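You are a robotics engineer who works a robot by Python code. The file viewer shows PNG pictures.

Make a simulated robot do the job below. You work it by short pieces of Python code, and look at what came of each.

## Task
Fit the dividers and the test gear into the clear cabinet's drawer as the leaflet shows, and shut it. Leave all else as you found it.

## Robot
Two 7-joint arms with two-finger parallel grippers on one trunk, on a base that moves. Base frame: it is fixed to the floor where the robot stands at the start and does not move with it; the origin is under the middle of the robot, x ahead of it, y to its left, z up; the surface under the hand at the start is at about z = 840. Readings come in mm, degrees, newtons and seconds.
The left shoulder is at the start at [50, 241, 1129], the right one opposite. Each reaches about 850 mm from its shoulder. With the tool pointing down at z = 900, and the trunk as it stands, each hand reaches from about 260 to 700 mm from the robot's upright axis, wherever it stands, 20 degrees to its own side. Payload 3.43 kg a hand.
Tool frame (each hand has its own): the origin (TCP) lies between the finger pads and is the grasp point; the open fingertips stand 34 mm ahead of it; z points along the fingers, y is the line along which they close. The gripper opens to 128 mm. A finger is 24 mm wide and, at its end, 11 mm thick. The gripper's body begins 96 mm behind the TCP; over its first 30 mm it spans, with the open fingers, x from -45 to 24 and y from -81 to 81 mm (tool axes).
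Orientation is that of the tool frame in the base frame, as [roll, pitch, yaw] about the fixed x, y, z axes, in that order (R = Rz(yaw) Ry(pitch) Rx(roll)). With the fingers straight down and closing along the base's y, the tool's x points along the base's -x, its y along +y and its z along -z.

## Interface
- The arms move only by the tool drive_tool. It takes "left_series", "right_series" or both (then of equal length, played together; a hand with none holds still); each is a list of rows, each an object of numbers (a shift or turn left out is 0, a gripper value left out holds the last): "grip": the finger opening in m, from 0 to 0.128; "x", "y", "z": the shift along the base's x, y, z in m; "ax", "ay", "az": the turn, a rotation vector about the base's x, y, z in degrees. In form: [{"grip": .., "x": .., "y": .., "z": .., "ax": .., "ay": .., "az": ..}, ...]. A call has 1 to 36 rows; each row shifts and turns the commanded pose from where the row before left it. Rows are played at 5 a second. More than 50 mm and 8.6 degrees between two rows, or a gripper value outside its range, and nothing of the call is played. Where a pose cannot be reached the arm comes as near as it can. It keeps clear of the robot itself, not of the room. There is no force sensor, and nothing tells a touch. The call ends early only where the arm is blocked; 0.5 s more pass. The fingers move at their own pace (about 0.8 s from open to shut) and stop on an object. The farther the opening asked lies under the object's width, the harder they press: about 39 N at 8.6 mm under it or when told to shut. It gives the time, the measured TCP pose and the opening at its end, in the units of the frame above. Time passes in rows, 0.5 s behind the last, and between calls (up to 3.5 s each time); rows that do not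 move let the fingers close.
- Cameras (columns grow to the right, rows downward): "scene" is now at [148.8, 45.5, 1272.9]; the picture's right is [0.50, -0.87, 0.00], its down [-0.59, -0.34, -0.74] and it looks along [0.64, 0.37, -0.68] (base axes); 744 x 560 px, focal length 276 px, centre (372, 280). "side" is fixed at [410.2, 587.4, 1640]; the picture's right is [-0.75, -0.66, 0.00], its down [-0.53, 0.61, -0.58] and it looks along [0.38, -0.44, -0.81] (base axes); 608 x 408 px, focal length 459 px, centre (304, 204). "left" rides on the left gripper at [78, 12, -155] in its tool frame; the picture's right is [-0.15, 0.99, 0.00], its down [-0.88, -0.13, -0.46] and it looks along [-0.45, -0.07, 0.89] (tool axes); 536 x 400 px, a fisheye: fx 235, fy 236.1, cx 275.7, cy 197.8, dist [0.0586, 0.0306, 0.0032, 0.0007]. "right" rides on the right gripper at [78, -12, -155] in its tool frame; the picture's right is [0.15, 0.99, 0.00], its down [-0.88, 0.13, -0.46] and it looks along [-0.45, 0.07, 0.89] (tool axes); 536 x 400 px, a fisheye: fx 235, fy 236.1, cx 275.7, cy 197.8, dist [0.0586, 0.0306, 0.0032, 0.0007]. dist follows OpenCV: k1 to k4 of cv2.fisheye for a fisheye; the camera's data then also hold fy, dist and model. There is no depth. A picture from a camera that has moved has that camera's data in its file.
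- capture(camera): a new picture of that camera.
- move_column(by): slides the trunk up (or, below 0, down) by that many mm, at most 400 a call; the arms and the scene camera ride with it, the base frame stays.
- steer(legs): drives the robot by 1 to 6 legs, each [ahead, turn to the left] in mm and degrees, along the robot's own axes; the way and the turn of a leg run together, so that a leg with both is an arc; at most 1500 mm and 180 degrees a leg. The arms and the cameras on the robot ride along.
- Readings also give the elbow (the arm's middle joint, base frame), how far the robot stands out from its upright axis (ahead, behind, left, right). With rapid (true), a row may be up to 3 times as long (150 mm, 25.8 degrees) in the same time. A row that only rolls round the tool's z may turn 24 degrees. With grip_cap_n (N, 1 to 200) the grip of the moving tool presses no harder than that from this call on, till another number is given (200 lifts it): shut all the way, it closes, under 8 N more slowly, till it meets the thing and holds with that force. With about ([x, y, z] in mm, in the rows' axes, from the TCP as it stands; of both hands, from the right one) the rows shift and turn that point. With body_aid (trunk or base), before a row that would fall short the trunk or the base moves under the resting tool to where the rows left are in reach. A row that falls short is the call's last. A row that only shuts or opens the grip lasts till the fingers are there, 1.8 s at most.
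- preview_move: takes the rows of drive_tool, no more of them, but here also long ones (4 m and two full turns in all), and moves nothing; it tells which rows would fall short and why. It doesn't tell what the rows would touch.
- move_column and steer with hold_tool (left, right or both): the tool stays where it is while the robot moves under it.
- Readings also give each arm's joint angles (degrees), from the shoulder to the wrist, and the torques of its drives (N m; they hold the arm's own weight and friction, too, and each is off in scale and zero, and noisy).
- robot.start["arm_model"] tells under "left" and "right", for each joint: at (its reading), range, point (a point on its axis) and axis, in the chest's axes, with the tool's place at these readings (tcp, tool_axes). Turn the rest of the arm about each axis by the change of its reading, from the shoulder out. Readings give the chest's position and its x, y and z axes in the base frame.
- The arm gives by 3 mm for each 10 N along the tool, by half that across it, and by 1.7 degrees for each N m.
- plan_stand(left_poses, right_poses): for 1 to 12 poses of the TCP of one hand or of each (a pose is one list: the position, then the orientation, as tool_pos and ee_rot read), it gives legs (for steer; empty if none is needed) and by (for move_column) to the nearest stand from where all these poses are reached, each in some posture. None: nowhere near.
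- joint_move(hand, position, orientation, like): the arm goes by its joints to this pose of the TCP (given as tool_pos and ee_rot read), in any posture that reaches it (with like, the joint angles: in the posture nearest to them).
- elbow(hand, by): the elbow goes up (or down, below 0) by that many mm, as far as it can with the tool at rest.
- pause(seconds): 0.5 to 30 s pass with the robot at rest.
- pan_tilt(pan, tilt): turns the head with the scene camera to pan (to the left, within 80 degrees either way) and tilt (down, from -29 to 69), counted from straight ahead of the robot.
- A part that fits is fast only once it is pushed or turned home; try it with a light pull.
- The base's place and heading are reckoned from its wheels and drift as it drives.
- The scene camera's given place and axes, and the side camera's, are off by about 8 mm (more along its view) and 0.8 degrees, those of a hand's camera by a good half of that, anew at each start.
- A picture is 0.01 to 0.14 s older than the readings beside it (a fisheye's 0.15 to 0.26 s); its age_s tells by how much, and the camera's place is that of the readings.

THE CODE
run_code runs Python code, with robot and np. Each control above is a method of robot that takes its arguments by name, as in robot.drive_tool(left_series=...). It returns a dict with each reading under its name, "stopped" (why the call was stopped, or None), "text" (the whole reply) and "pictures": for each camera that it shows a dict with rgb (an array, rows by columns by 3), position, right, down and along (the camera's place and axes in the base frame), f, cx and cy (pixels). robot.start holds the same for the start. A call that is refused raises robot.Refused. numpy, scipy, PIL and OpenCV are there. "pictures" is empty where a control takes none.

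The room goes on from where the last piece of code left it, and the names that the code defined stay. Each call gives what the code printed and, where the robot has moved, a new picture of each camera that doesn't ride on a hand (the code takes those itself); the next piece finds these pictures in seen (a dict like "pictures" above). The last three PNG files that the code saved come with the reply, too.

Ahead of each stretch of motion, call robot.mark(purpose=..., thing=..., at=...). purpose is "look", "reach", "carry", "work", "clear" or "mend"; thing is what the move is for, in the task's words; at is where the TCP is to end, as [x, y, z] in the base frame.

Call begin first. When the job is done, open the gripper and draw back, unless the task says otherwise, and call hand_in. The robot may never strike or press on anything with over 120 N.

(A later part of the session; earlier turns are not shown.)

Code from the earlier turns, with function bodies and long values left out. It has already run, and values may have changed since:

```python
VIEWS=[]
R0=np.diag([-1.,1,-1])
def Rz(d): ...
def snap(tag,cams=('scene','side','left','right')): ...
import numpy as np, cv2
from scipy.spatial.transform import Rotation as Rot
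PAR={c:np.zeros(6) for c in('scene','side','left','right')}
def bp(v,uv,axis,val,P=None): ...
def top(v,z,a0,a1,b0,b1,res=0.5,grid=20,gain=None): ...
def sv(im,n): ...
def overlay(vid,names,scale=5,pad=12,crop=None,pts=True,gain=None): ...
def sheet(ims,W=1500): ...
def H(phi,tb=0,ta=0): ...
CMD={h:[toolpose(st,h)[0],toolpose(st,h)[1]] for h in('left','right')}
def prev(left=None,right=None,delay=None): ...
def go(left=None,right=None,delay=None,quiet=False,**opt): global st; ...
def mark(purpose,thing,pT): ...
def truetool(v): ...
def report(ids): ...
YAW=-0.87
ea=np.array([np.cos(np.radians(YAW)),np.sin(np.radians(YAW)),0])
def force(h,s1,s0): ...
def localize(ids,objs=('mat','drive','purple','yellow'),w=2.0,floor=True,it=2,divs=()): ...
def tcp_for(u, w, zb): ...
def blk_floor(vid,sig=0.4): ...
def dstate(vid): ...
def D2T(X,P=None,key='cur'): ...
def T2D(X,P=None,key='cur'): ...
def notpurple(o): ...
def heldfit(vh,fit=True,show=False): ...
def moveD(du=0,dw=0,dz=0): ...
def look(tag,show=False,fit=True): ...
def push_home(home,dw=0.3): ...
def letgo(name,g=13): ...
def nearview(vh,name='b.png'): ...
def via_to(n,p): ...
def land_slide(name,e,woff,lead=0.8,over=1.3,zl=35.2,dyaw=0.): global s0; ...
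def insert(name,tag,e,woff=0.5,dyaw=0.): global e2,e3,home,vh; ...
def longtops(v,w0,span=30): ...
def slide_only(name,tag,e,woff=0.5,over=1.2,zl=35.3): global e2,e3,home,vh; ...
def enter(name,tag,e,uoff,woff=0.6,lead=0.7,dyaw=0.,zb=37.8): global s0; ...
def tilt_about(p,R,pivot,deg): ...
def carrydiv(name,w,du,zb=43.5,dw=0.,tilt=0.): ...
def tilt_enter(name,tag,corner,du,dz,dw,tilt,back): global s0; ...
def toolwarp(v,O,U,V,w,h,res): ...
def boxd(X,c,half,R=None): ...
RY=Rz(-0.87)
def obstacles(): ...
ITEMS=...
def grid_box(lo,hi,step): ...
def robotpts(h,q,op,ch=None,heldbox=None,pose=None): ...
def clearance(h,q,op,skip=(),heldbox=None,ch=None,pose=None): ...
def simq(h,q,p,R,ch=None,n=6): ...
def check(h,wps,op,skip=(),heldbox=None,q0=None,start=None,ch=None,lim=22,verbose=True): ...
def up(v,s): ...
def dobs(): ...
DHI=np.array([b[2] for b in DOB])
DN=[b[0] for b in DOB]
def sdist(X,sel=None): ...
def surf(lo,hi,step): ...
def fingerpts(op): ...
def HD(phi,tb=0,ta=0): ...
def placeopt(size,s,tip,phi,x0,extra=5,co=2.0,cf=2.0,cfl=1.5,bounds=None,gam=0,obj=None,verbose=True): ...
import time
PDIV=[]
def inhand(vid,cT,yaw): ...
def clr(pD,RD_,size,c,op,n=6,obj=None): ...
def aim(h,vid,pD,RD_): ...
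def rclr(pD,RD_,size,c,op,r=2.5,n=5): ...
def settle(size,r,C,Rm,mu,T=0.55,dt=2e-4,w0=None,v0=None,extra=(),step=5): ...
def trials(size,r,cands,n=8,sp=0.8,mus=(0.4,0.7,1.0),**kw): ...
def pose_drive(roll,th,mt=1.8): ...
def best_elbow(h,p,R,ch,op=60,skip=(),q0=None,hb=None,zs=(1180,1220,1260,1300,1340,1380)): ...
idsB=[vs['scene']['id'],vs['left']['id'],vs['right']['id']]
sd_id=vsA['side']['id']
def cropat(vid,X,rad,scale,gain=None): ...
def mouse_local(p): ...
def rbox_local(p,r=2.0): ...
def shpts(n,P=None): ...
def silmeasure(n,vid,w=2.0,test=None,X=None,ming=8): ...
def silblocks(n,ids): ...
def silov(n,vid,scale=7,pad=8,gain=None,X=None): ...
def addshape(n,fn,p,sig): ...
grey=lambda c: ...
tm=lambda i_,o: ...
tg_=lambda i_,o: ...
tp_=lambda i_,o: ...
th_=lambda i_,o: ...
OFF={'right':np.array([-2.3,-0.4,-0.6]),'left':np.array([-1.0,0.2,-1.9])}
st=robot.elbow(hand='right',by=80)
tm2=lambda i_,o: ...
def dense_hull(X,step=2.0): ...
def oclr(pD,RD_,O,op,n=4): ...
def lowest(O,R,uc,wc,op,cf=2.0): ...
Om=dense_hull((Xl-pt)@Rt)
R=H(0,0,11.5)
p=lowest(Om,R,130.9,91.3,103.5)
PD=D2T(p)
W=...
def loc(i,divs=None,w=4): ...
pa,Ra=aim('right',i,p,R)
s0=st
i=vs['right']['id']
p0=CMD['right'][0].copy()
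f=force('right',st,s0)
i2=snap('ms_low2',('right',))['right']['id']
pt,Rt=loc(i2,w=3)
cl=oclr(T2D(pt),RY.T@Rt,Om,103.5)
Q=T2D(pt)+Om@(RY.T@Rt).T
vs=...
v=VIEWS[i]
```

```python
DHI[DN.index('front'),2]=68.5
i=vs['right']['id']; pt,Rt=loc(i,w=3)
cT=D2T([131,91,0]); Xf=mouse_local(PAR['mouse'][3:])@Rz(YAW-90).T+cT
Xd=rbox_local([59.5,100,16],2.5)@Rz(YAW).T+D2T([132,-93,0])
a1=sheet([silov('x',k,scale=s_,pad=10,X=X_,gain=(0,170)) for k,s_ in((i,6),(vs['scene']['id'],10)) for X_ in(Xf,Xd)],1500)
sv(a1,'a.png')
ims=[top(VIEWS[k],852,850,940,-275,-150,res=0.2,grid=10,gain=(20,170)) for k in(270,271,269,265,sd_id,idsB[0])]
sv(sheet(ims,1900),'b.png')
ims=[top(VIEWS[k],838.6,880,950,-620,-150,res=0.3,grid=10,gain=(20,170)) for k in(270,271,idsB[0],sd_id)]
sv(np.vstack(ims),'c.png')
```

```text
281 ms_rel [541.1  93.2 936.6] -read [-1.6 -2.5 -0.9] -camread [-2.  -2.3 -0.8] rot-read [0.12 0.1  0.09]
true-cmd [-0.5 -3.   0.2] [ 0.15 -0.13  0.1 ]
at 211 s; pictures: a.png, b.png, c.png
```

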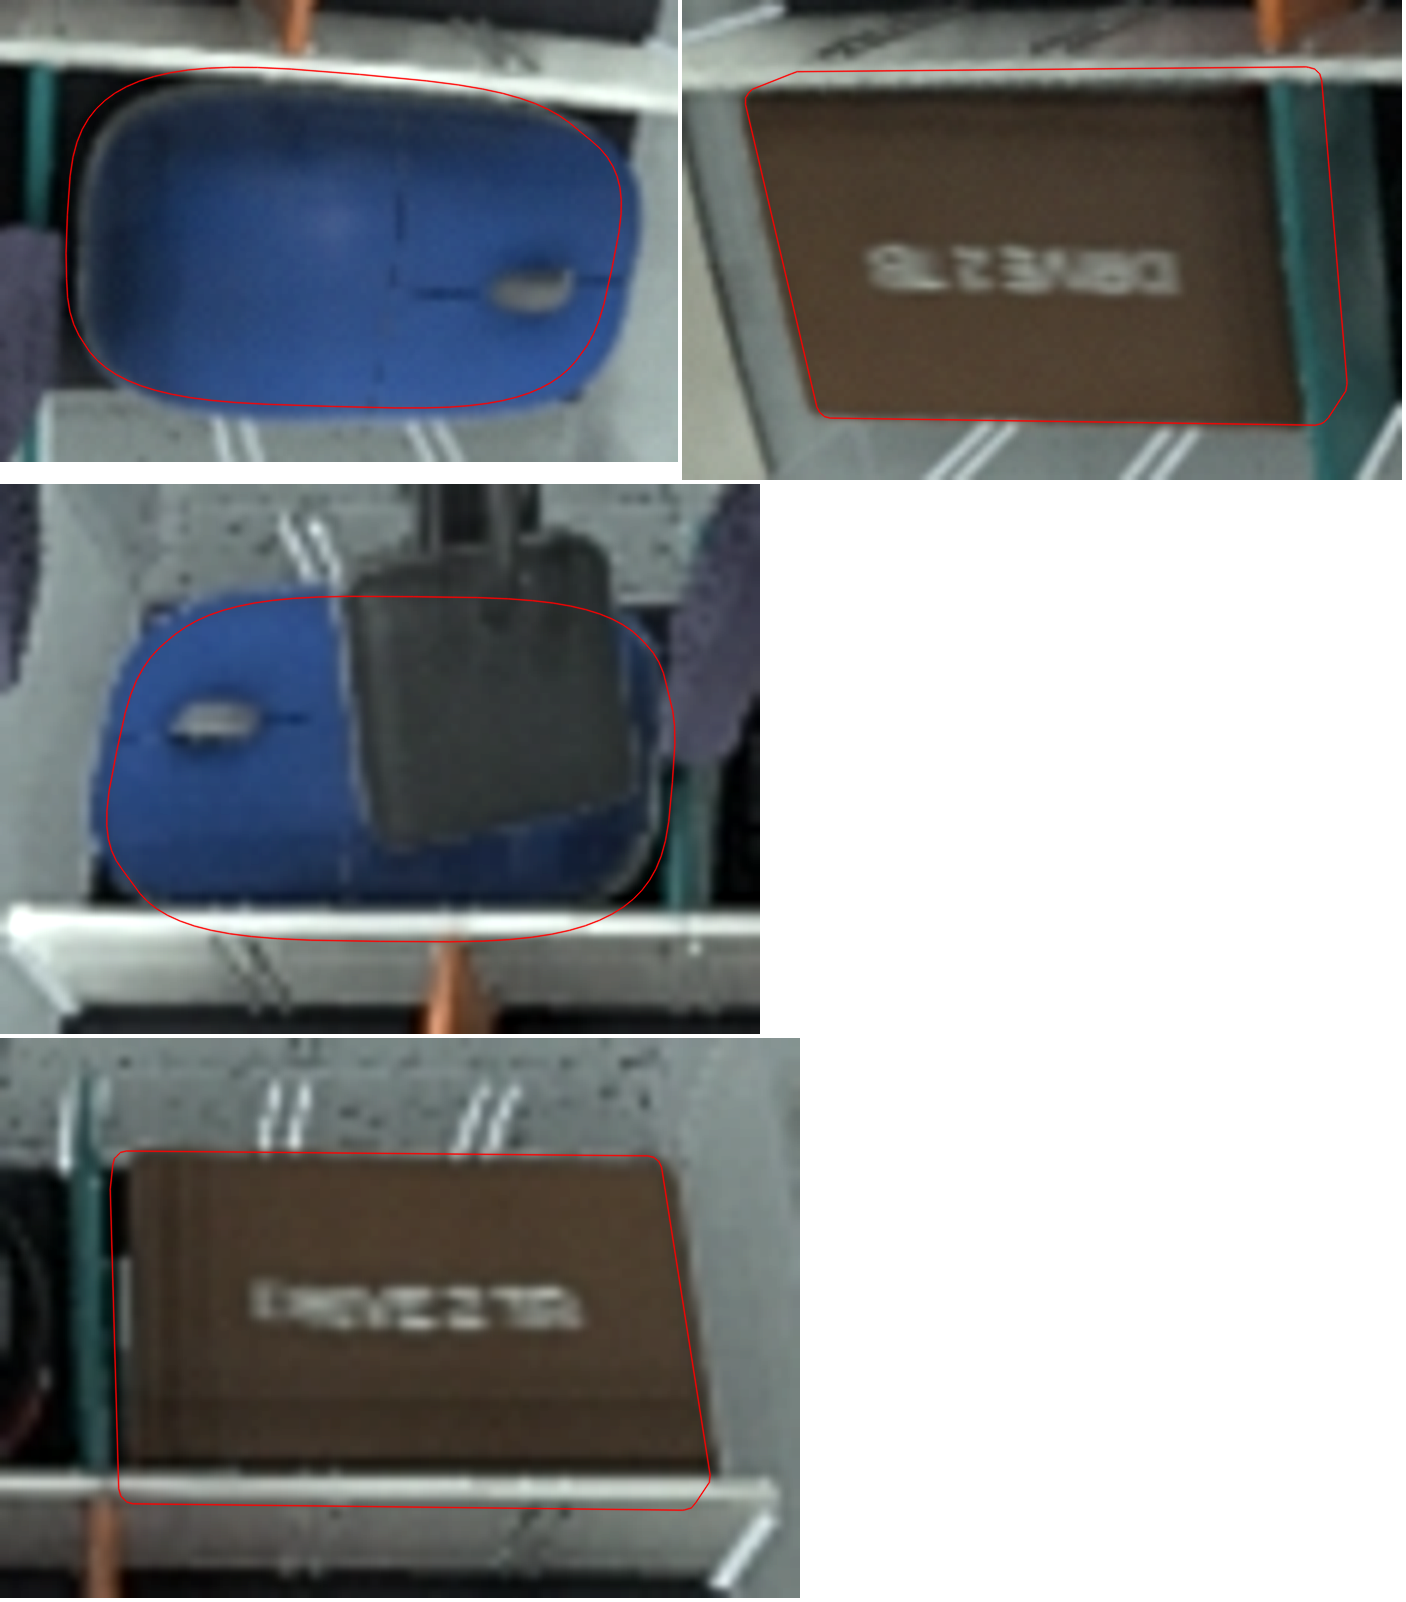

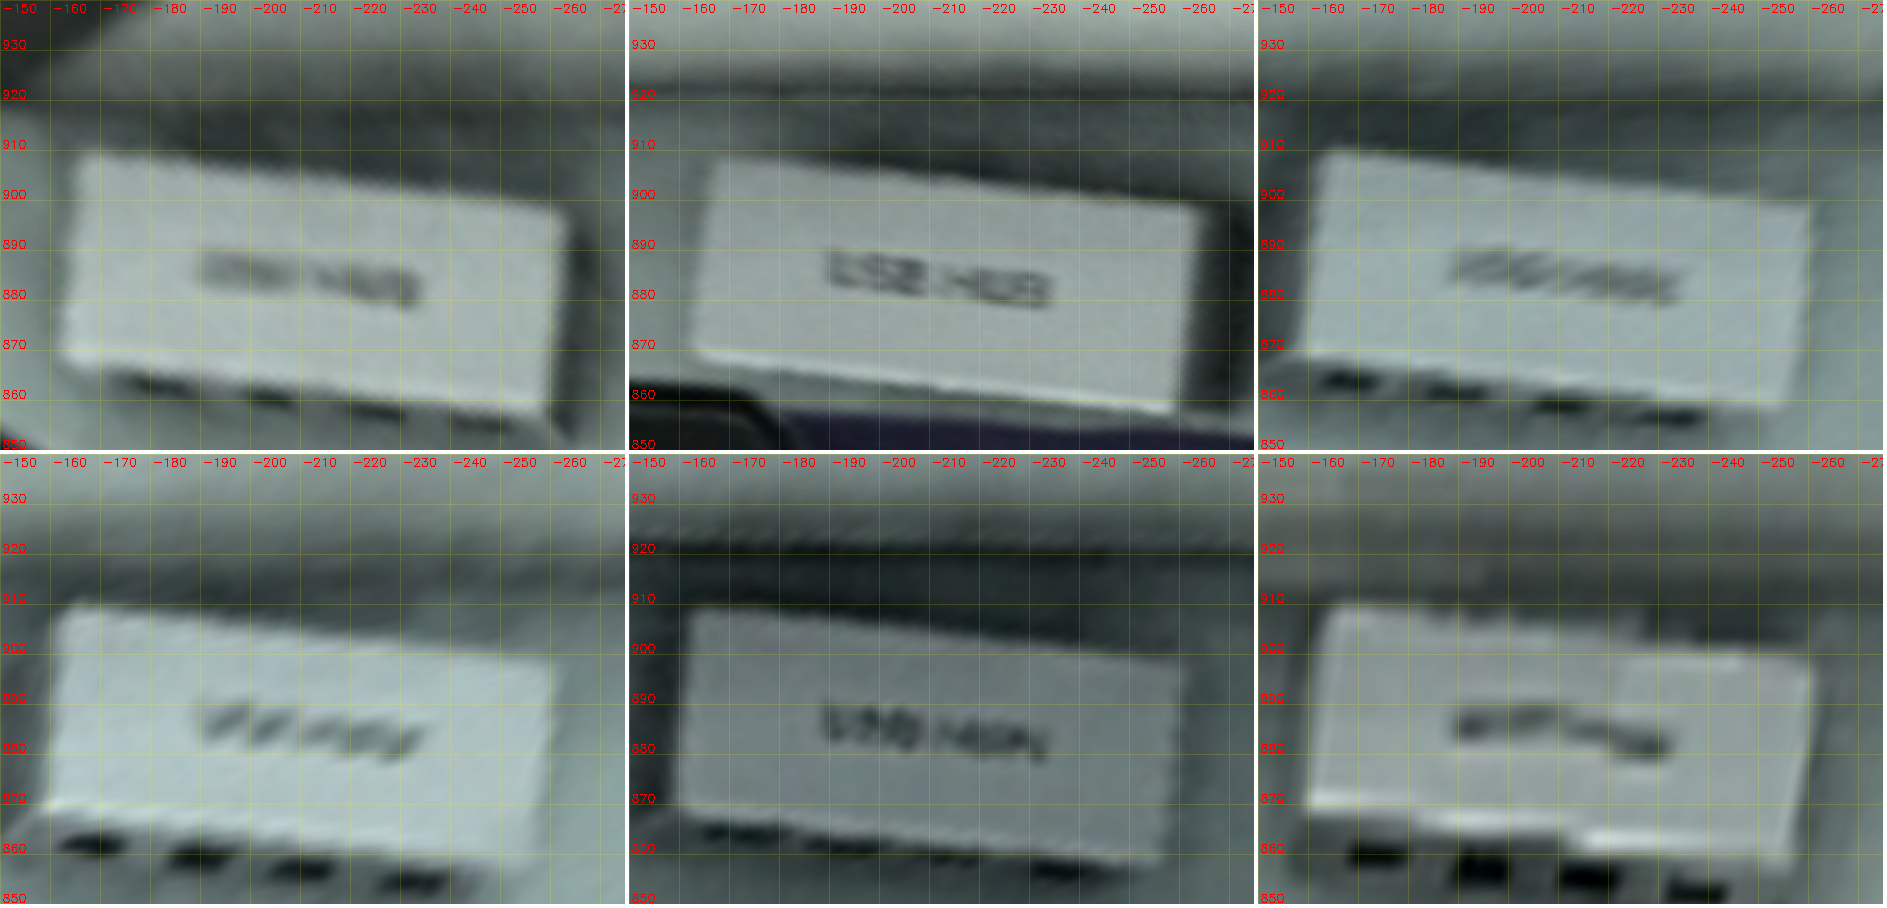

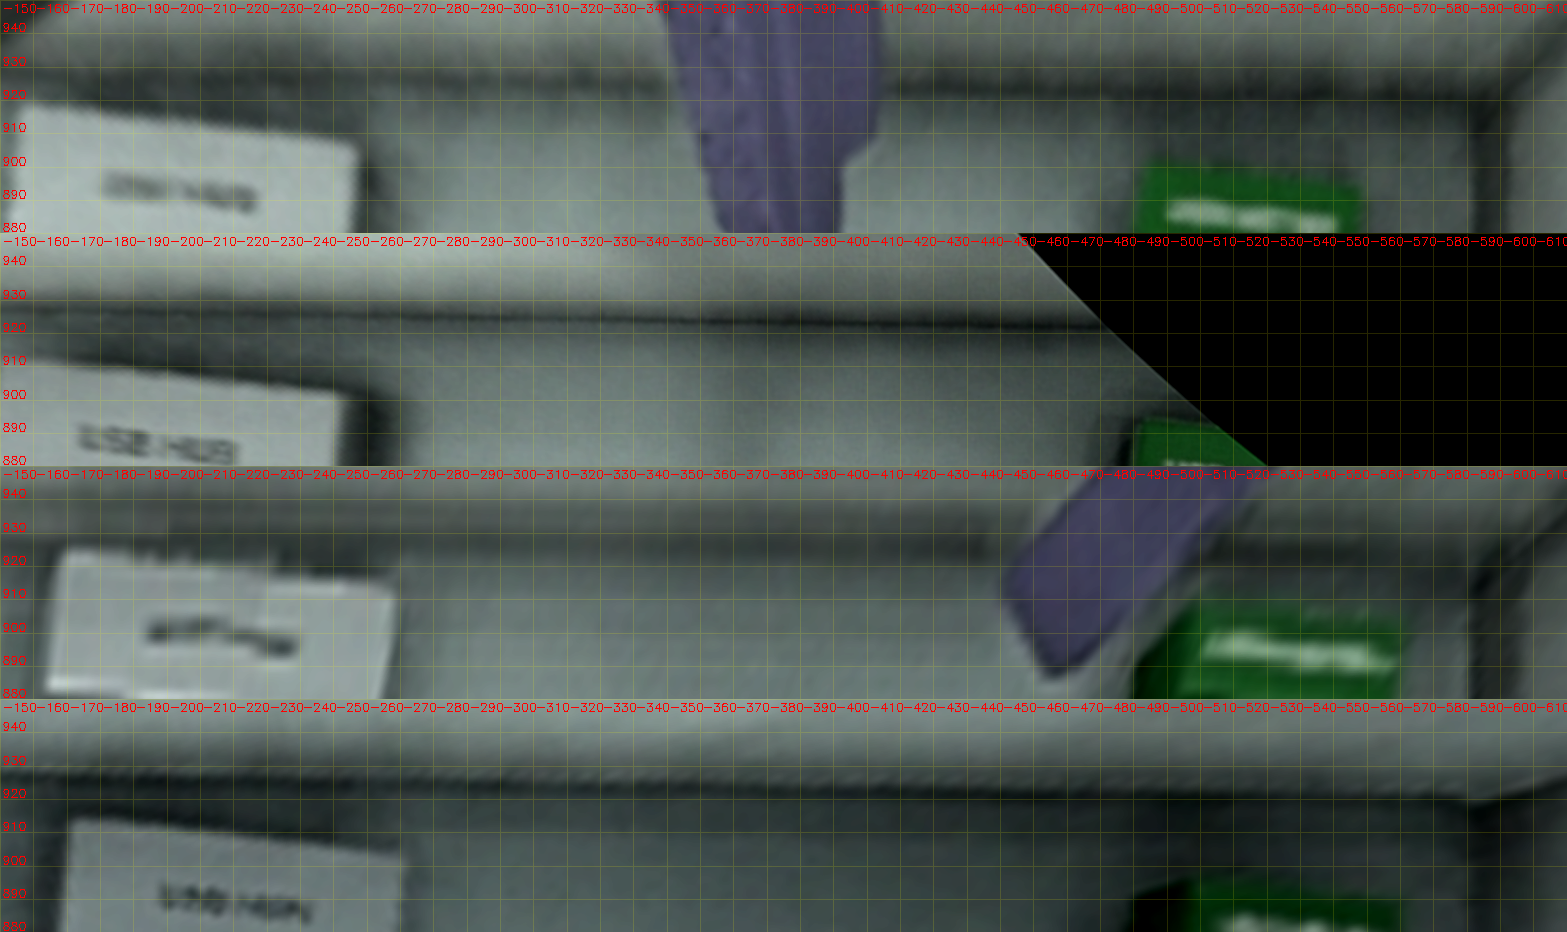

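```python
ITEMS['hub']=((883.9,-210.8),(41.5,98,13),-6.5)
def pickpose(n,phi,tb=0,ta=0,tip=4.5,s=0.,c=None,yaw=None):
    """tool pose whose fingertip centre is tip mm above the table, s mm along tool x from the item's centre"""
    c=ITEMS[n][0] if c is None else c; R=Rz(phi)@H(0,tb,ta); xh=Rz(phi)@R0[:,0]
    return np.array([c[0],c[1],838.6+tip])+s*xh-34*R[:,2],R
pk,Rk=pickpose('hub',-6.5,-9,0,4.3,8.5); print(pk,Rk[:,2])
OFF['right']=np.array([-0.6,0,-1.5]); pkc=pk-OFF['right']; p0=CMD['right'][0].copy()
W=[dict(p=p0+[0,-3,35],v=35),dict(p=p0+[25,-25,68],r=10,g=114),dict(p=[800,-165,1000],R=Rk,r=20),dict(p=pkc-38*Rk[:,2]),dict(n=1)]
q=check('right',W,104,skip=('table',),lim=50)
q2=check('right',[dict(p=pkc)],114,skip=('table',),lim=50,q0=q,start=(pkc-38*Rk[:,2],Rk))
Oh=(dense_hull(rbox_local([41.5,98,13],1.5))@Rz(-6.5).T+[883.9,-210.8,838.6]-pk)@Rk
for tb in(-9,-5,0):
    for ta in(-13,-14,-15):
        R=H(0,tb,ta); p=lowest(Oh,R,66.9,-91.3,102.5); Q=p+Oh@R.T
        print(tb,ta,np.round(p,1),'low',round(Q[:,2].min(),1),'plan',np.round(Q.min(0)[:2],1),np.round(Q.max(0)[:2],1),oclr(p,R,Oh,102.5,2))
for tb in(-9,-5):
    R=H(0,tb,-14); p=lowest(Oh,R,66.9,-91.3,102.5)
    prev(right=[dict(p=p0+[0,0,40]),dict(p=D2T(p)+[0,0,50],R=RY@R),dict(p=D2T(p))])
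```

```text
[ 870.17005725 -209.23567062  876.48140358] [ 0.15542888 -0.01770888 -0.98768834]
right 16 rows; ik err 0.0 q [96, 15, -126, 47, 114, -63, 34] elbow [ 561. -309. 1239.] 
    [('finger', 'T1', 10.6, 0), ('finger', 'dleft', 15.0, 0), ('body', 'backwall', 15.4, 14), ('finger', 'dback', 21.8, 0), ('finger', 'rack', 23.7, 6), ('finger', 'cabinet', 24.1, 2), ('finger', 'L2', 26.1, 0), ('finger', 'hub', 30.0, 14), ('finger', 'backwall', 36.2, 14), ('finger', 'O2', 41.6, 0), ('finger', 'O0', 42.0, 0), ('wrist', 'backwall', 44.5, 14)]
right 1 rows; ik err 0.0 q [91, 12, -125, 40, 114, -61, 31] elbow [ 565. -295. 1210.] 
    [('finger', 'hub', 7.9, 0), ('body', 'backwall', 9.5, 0), ('finger', 'backwall', 30.3, 0), ('wrist', 'backwall', 38.5, 0), ('elbow', 'leaflet', 43.1, 0), ('fore', 'backwall', 48.8, 0)]
-9 -13 [ 53.1 -84.2  92.5] low 44.9 plan [  46.1 -140.2] [ 87.7 -42.4] ([('right', 5.0), ('L1', 7.8)], [('f:right', 2.2), ('f:O-1', 4.7), ('f:L1', 7.4)])
-9 -14 [ 53.1 -83.7  91.2] low 43.0 plan [  46.1 -140.1] [ 87.7 -42.5] ([('right', 5.1), ('L1', 6.6)], [('f:right', 2.1), ('f:O-1', 2.6), ('f:rib', 6.4)])
-9 -15 [ 53.1 -83.2  91.8] low 42.9 plan [  46.1 -139.9] [ 87.7 -42.7] ([('right', 5.2), ('L1', 6.5)], [('f:O-1', 2.1), ('f:right', 3.6), ('f:rib', 6.1)])
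-5 -13 [ 55.3 -84.   91.8] low 42.0 plan [  45.9 -140.5] [ 87.9 -42.1] ([('right', 4.7), ('L2', 6.5)], [('f:right', 2.0), ('f:O-1', 4.5), ('f:L1', 7.1)])
-5 -14 [ 55.3 -83.5  90.8] low 40.4 plan [  45.9 -140.4] [ 87.9 -42.2] ([('right', 4.8), ('L2', 5.9)], [('f:right', 2.1), ('f:O-1', 2.7), ('f:rib', 6.2)])
-5 -15 [ 55.3 -82.9  91. ] low 40.0 plan [  45.9 -140.3] [ 87.9 -42.3] ([('right', 4.9), ('L2', 5.8)], [('f:O-1', 2.0), ('f:right', 3.4), ('f:rib', 5.7)])
0 -13 [ 58.2 -83.8  91. ] low 38.8 plan [  45.6 -140.8] [ 88.2 -41.8] ([('right', 4.3), ('L2', 6.3)], [('f:right', 2.2), ('f:O-1', 4.7), ('f:L1', 7.0)])
0 -14 [ 58.2 -83.3  89.8] low 36.9 plan [  45.6 -140.8] [ 88.2 -41.8] ([('right', 4.4), ('L2', 6.0)], [('f:right', 2.1), ('f:O-1', 2.6), ('f:L1', 6.0)])
0 -15 [ 58.2 -82.7  90.2] low 36.8 plan [  45.6 -140.7] [ 88.2 -41.9] ([('right', 4.4), ('L2', 6.0)], [('f:O-1', 2.2), ('f:right', 3.7), ('f:rib', 5.7)])
8 rows: right hand would fall short: row 6 (row 6: the arm would meet the robot's body; short by 36.0 mm and 6.0 degrees; no clear posture reaches the last pose from here; it does with the base -100.0 mm ahead and 0.0 to the left; it does with the tool turned by [-14.0, 4.0, -4.0] degrees about the base axes; with body_aid the robot looks for a place from which the rows are in reach)
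8 rows: right hand would fall short: row 6 (row 6: the arm would meet the robot's body; short by 14.0 mm and 2.0 degrees; another posture of the arm reaches the last pose; with body_aid the robot looks for a place from which the rows are in reach)
at 211 s; pictures: scene, side
```

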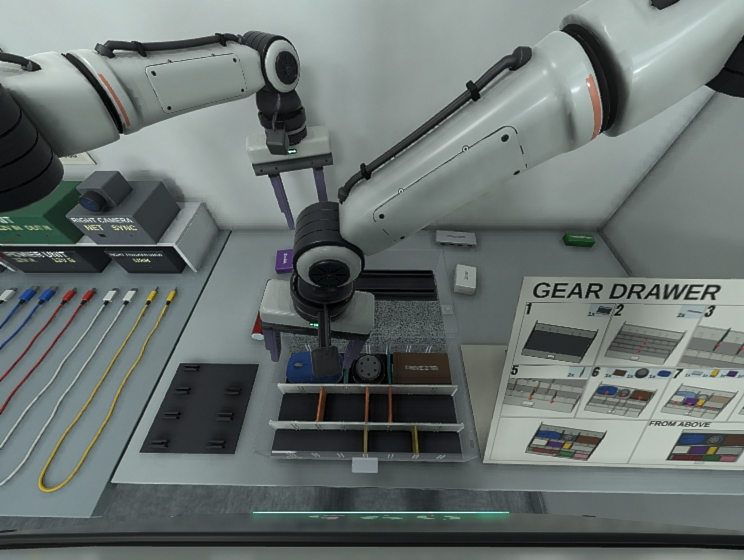

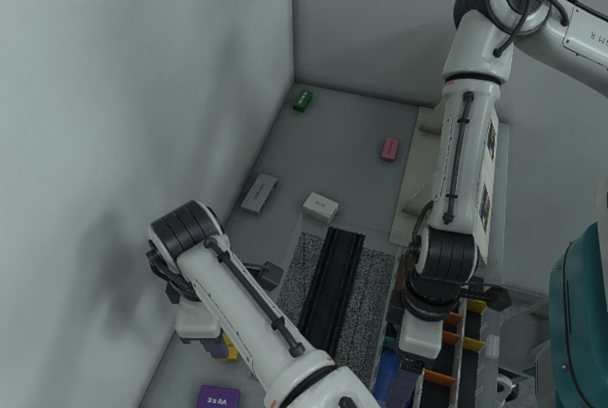

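```python
for tb in(-1,1):
    R=H(0,tb,-14.5); p=lowest(Oh,R,66.9,-91.0,102.5)
    r_=prev(right=[dict(p=p0+[0,0,40]),dict(p=D2T(p)+[20,0,60],R=RY@R),dict(p=D2T(p)+[-2,0,25]),dict(p=D2T(p)+[-2,0,0])])
cen_t=(np.array([883.9,-210.8,838.6+6.5])-pk)@Rk; Rit=Rk.T@Rz(-6.5)@R0
cands=[]
for tb in(0,):
    R=H(0,tb,-14.5)
    for uc,wc in((66.9,-91.0),(67.6,-90.3)):
        p=lowest(Oh,R,uc,wc,102.5); cands.append((p+R@cen_t,R@Rit)); print(p+R@cen_t)
t=time.time(); bad,tilt=trials([42,99,13],1.5,cands,n=6,T=0.35,step=6); print(bad,np.round(tilt.max(2),1),time.time()-t)
```

```text
7 rows: every row is in reach
7 rows: every row is in reach
[ 66.9        -91.          57.64934303]
[ 67.6        -90.3         57.39934303]
[[0 0 0]
 [0 0 0]] [[0.  0.  2.2]
 [0.  0.  0. ]] 15.226605892181396
at 211 s; pictures: scene, side
```

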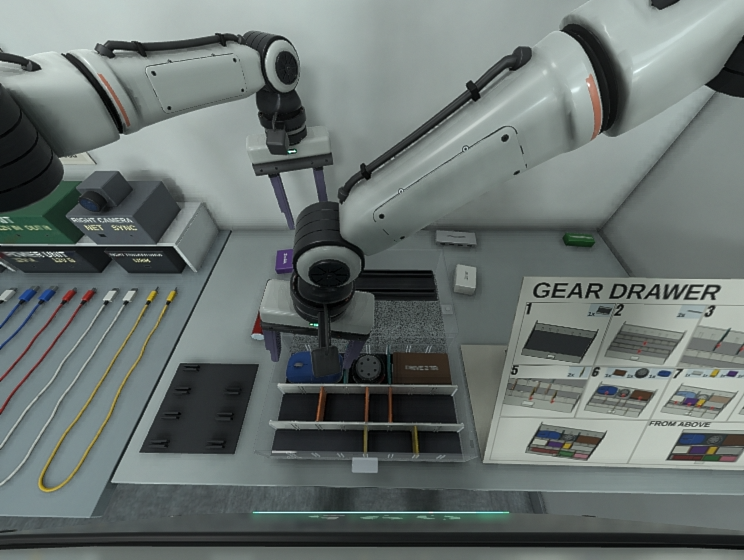

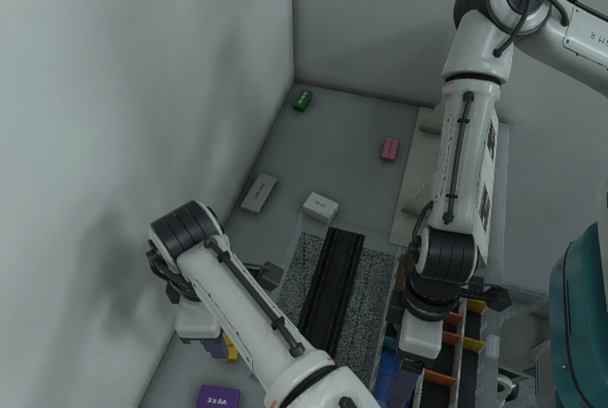

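```python
mark('reach','hub',pkc)
go(right=W)
vs=snap('hub_hover',('right',)); i=vs['right']['id']; report([i])
sv(np.array(up(vs['right'],2.5)),'a.png')
sv(top(VIEWS[i],851.6,850,940,-280,-140,res=0.12,grid=10,gain=(20,190)),'b.png')
```

```text
right cmd [ 864.9 -208.6  915.5] err [-0.4  1.8 -1.4] [-0.17  0.22  0.37] open 114.1 q [94, 16, -121, 46, 110, -65, 34] elb [ 560. -311. 1233.] tq [22.22, 1.13, 3.61, -1.07, -0.46, 0.42, -0.16]
282 hub_hover [ 862.5 -208.7  915.4] -read [-1.9 -2.   1.3] -camread [-1.7 -2.7 -1.3] rot-read [ 0.08  0.07 -0.1 ]
at 215 s; pictures: scene, side, a.png, b.png
```

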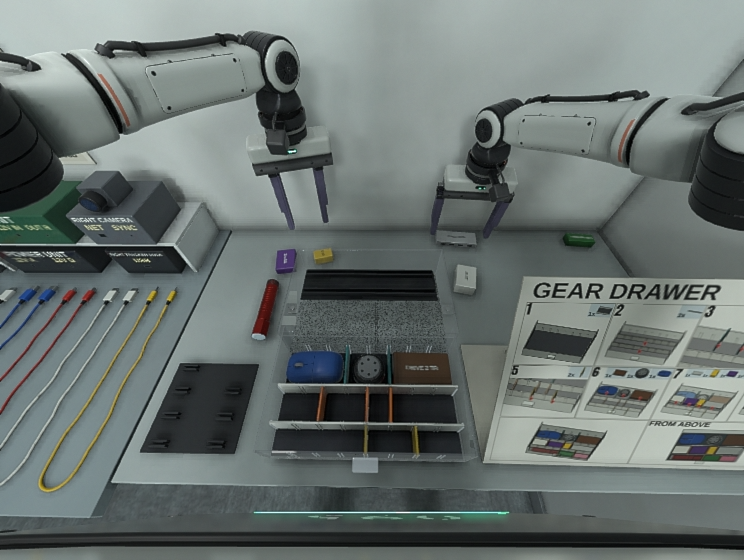

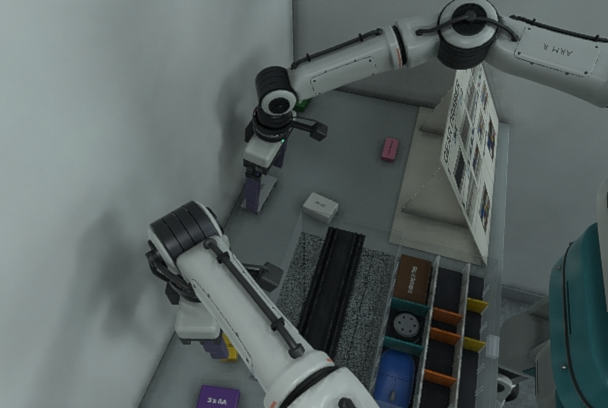

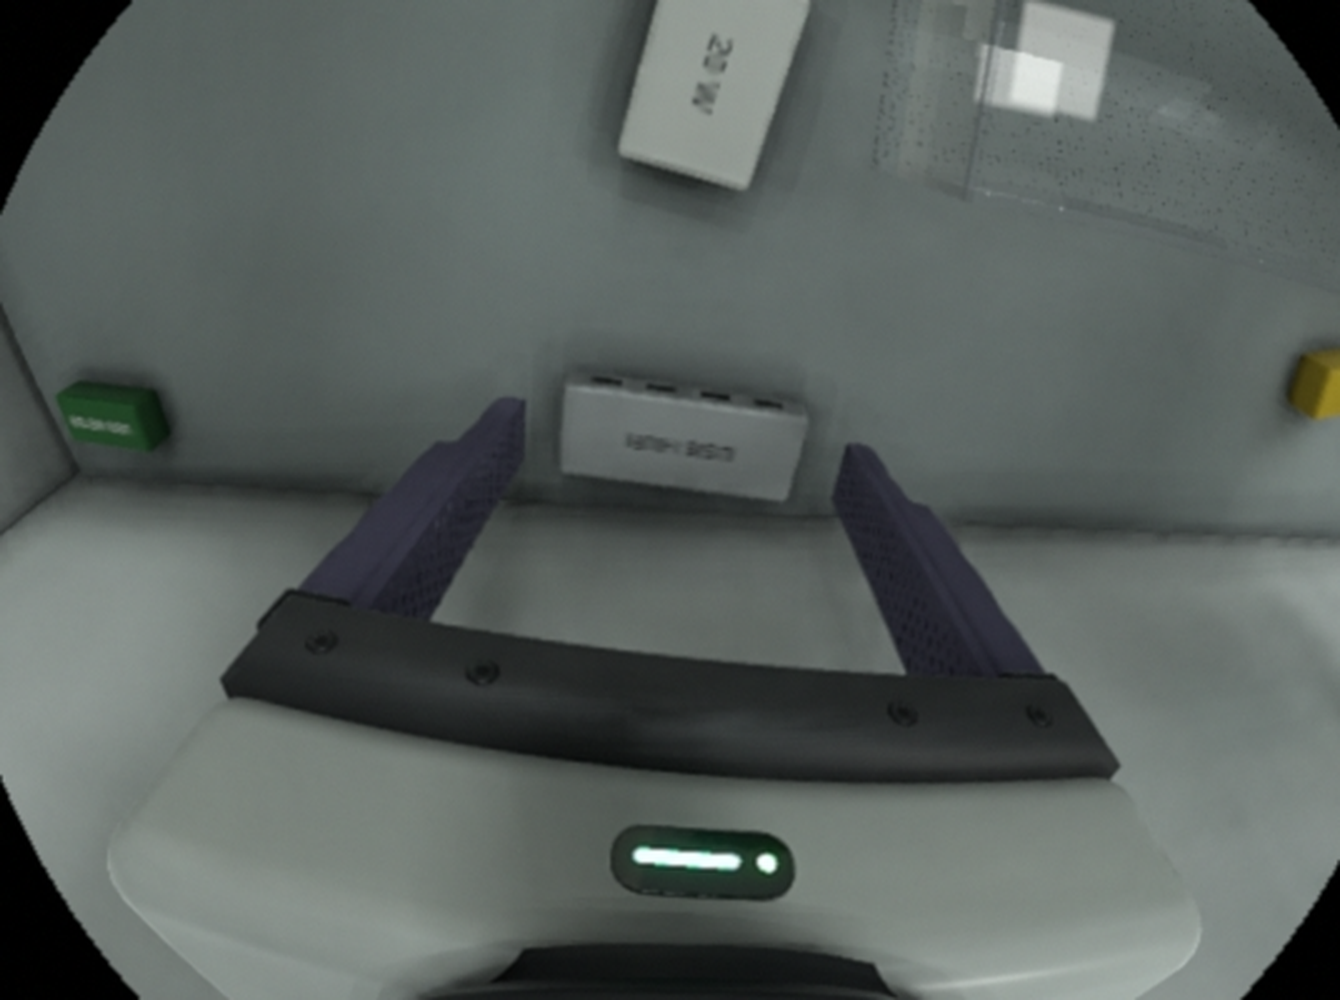

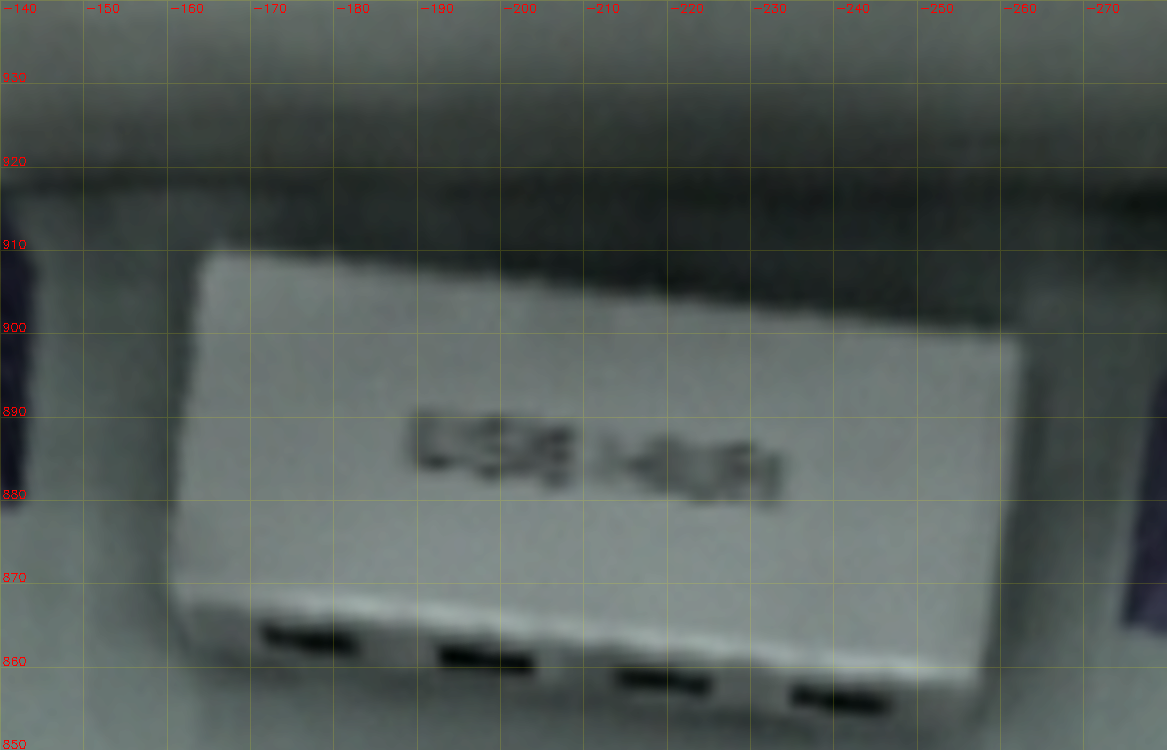

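```python
ITEMS['hub']=((884.1,-211.3),(42,98.2,13),-6.4)
pk,Rk=pickpose('hub',-6.4,-9,0,4.3,8.5); pkc=pk-np.array([-2.2,-0.1,-1.1]); s0=st
go(right=[dict(p=pkc-13*Rk[:,2],R=Rk,v=30),dict(p=pkc,v=13),dict(n=1)])
print('force',np.round(force('right',st,s0),1))
v0=snap('hub_pre',('right',))['right']['id']
go(right=[dict(g=87)],grip_cap_n=30)
ig=snap('hub_grip',('right',))['right']['id']; report([v0,ig])
sv(np.vstack([top(VIEWS[k],851.6,850,925,-280,-140,res=0.12,grid=10,gain=(20,190)) for k in(v0,ig)]),'b.png')
```

```text
right cmd [ 872.6 -209.7  877.6] err [1.1 3.6 0.8] [-0.08  0.21  0.18] open 114.1 q [88, 12, -120, 37, 109, -64, 30] elb [ 567. -289. 1201.] tq [22.51, 1.08, 3.13, -0.58, -0.43, 0.44, -0.16]
force [ 0.1  0.2 -0.5 -0.  -0.   0. ]
right cmd [ 872.6 -209.7  877.6] err [ 1.5  2.6 -0.1] [-0.17  0.22  0.17] open 99.1 q [88, 12, -119, 37, 109, -64, 30] elb [ 564. -290. 1198.] tq [21.92, 0.62, 3.41, -1.2, -0.34, 0.26, -0.23]
283 hub_pre [ 871.  -207.7  878.2] -read [-2.7 -1.7 -0.2] -camread [-0.9 -3.   0.2] rot-read [0.02 0.05 0.  ]
284 hub_grip [ 871.4 -209.3  877.8] -read [-2.6 -2.2  0.3] -camread [-0.9 -2.5 -0.3] rot-read [ 0.13  0.04 -0.02]
at 217 s; pictures: scene, side, b.png
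```

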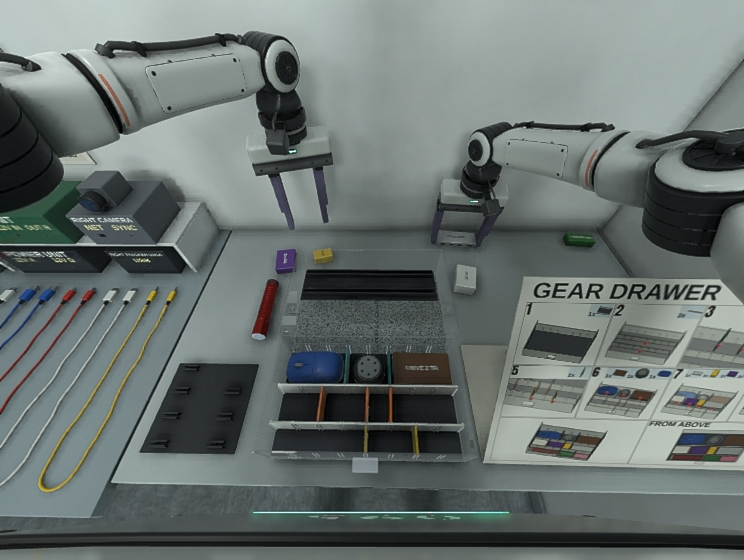

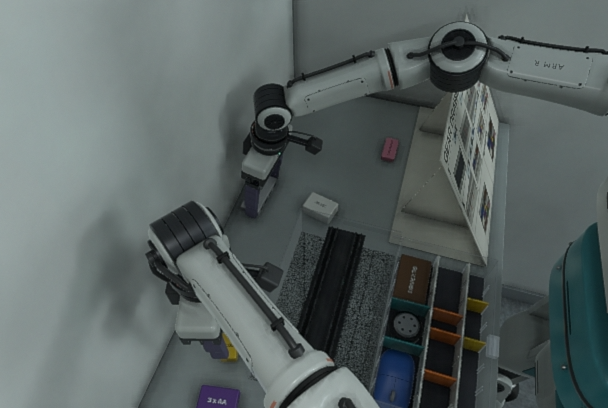

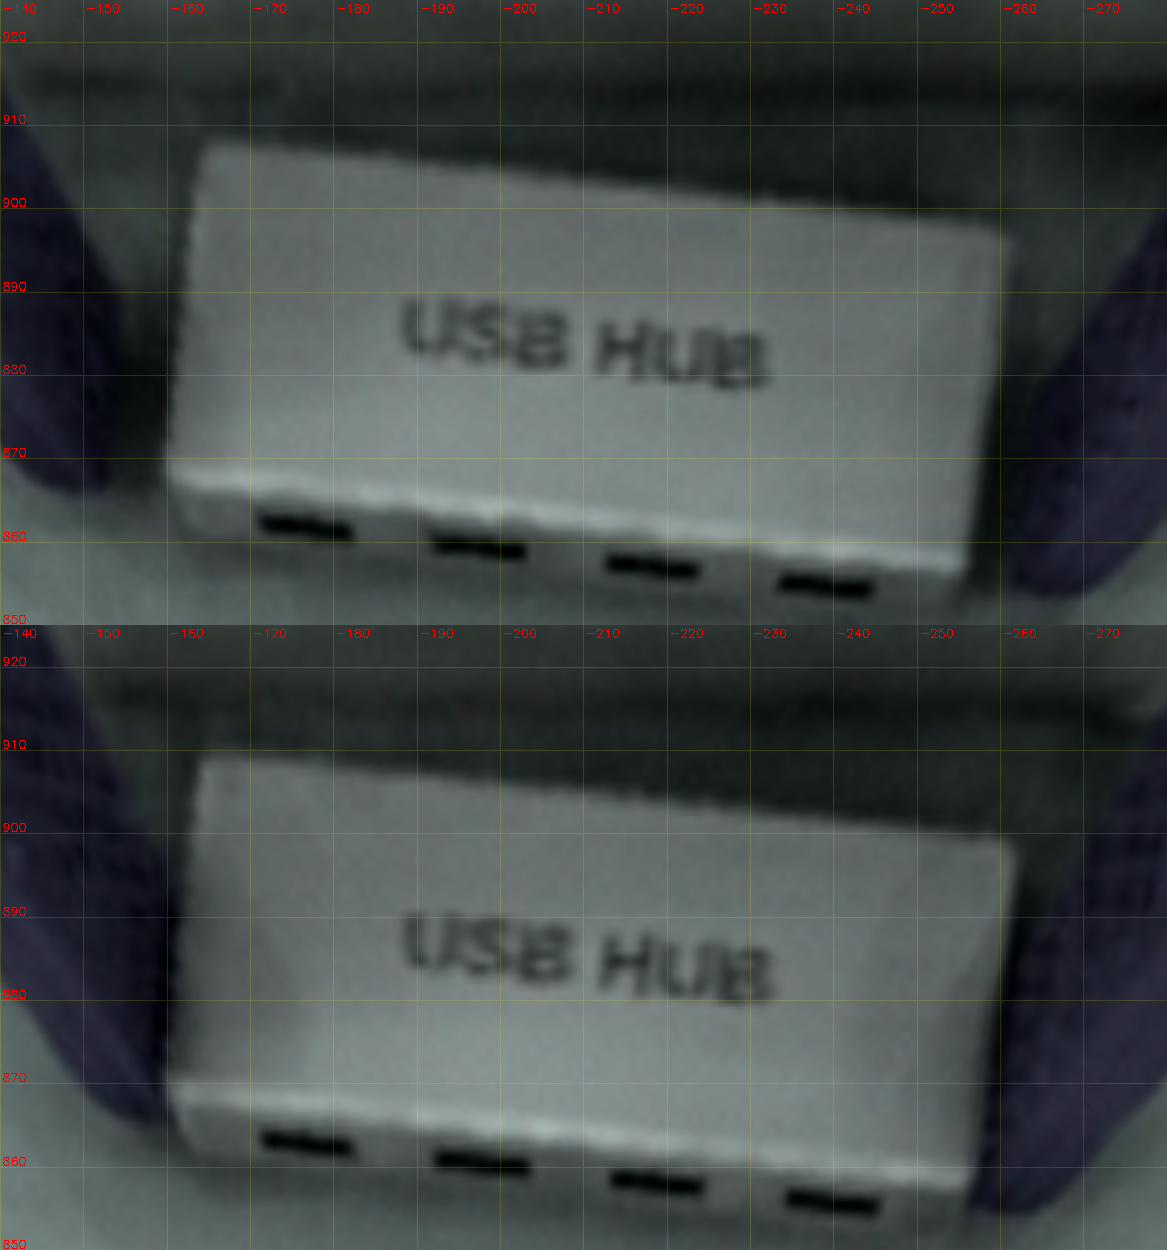

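```python
pt,Rt=truetool(VIEWS[ig])
Oh=(dense_hull(rbox_local([43,100.3,12],1.5))@Rz(-6.4).T+[884.6,-210.7,838.4]-pt)@Rt; Oh[:,1]-=(Oh[:,1].max()+Oh[:,1].min())/2; print(Oh.min(0),Oh.max(0))
R=H(0,-0.5,-14.5); p=lowest(Oh,R,67.1,-91.0,104.3,cf=2.2); print(p,oclr(p,R,Oh,104.3))
PD=D2T(p); RD=RY@R; p0=CMD['right'][0].copy(); OFF['right']=np.array([-0.7,-0.8,1.0]); hv=PD-OFF['right']+[0,0,26]
W=[dict(p=p0-22*Rk[:,2],v=22),dict(p=p0+[-22,4,70],r=10),dict(p=[740,-130,1000],R=H(-3,-3,-6),r=15),dict(p=[560,-75,1002],R=RD,r=15),dict(p=hv+[6,2,24],r=6),dict(p=hv,v=25),dict(n=1)]
ITEMS.pop('hub'); q=check('right',W,100,heldbox=grid_box(Oh.min(0),Oh.max(0),8),skip=('table',),lim=45); r_=prev(right=W)
if 'every row' in r_['text']:
    mark('carry','hub',PD-OFF['right']); go(right=W)
    vs=snap('hub_over'); i=vs['right']['id']; pt,Rt=loc(i)
    sv(overlay(i,PDIV,scale=3,crop=(30,0,520,300)),'a.png')
    sv(sheet([silov('x',vs[c_]['id'],scale=s_,pad=14,gain=(0,200),X=pt+Oh@Rt.T) for c_,s_ in(('right',6),('scene',9),('side',9))],1800),'b.png')
```

```text
[-30.11915799 -50.20668128  26.00118774] [14.01414702 50.20668128 44.03048316]
[ 58.7422342  -82.25066313  89.75      ] ([('right', 3.7), ('L2', 4.5), ('L1', 4.8), ('rib', 5.1)], [('f:O-1', 2.2), ('f:right', 2.7), ('f:rib', 6.3)])
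right 16 rows; ik err 0.0 q [120, 4, -118, 126, 109, -67, 108] elbow [ 530. -246. 1367.] 
    [('body', 'backwall', 9.4, 0), ('held', 'backwall', 12.7, 0), ('held', 'rack', 13.3, 7), ('held', 'cabinet', 13.7, 5), ('held', 'L2', 20.0, 14), ('held', 'L1', 20.0, 14), ('held', 'O-1', 20.3, 14), ('finger', 'rack', 21.4, 9), ('held', 'T-1', 21.5, 14), ('finger', 'cabinet', 22.8, 5), ('held', 'dright', 22.9, 14), ('finger', 'leaflet', 26.2, 14)]
16 rows: every row is in reach
right cmd [466.5 -70.  962. ] err [ 2.1  3.2 -1.6] [-0.1   0.09  0.04] open 99.1 q [123, 2, -120, 125, 111, -64, 107] elb [ 523. -234. 1378.] tq [12.1, 3.82, 3.84, 0.3, -0.15, -0.28, -0.24]
288 hub_over [467.6 -66.9 968.7] -read [-1.1 -0.   8.3] -camread [1.2 0.3 7. ] rot-read [ 0.2  -0.28  0.25]
true-cmd [1.  3.2 6.7] [ 0.1  -0.19  0.29]
at 220 s; pictures: scene, side, a.png, b.png
```

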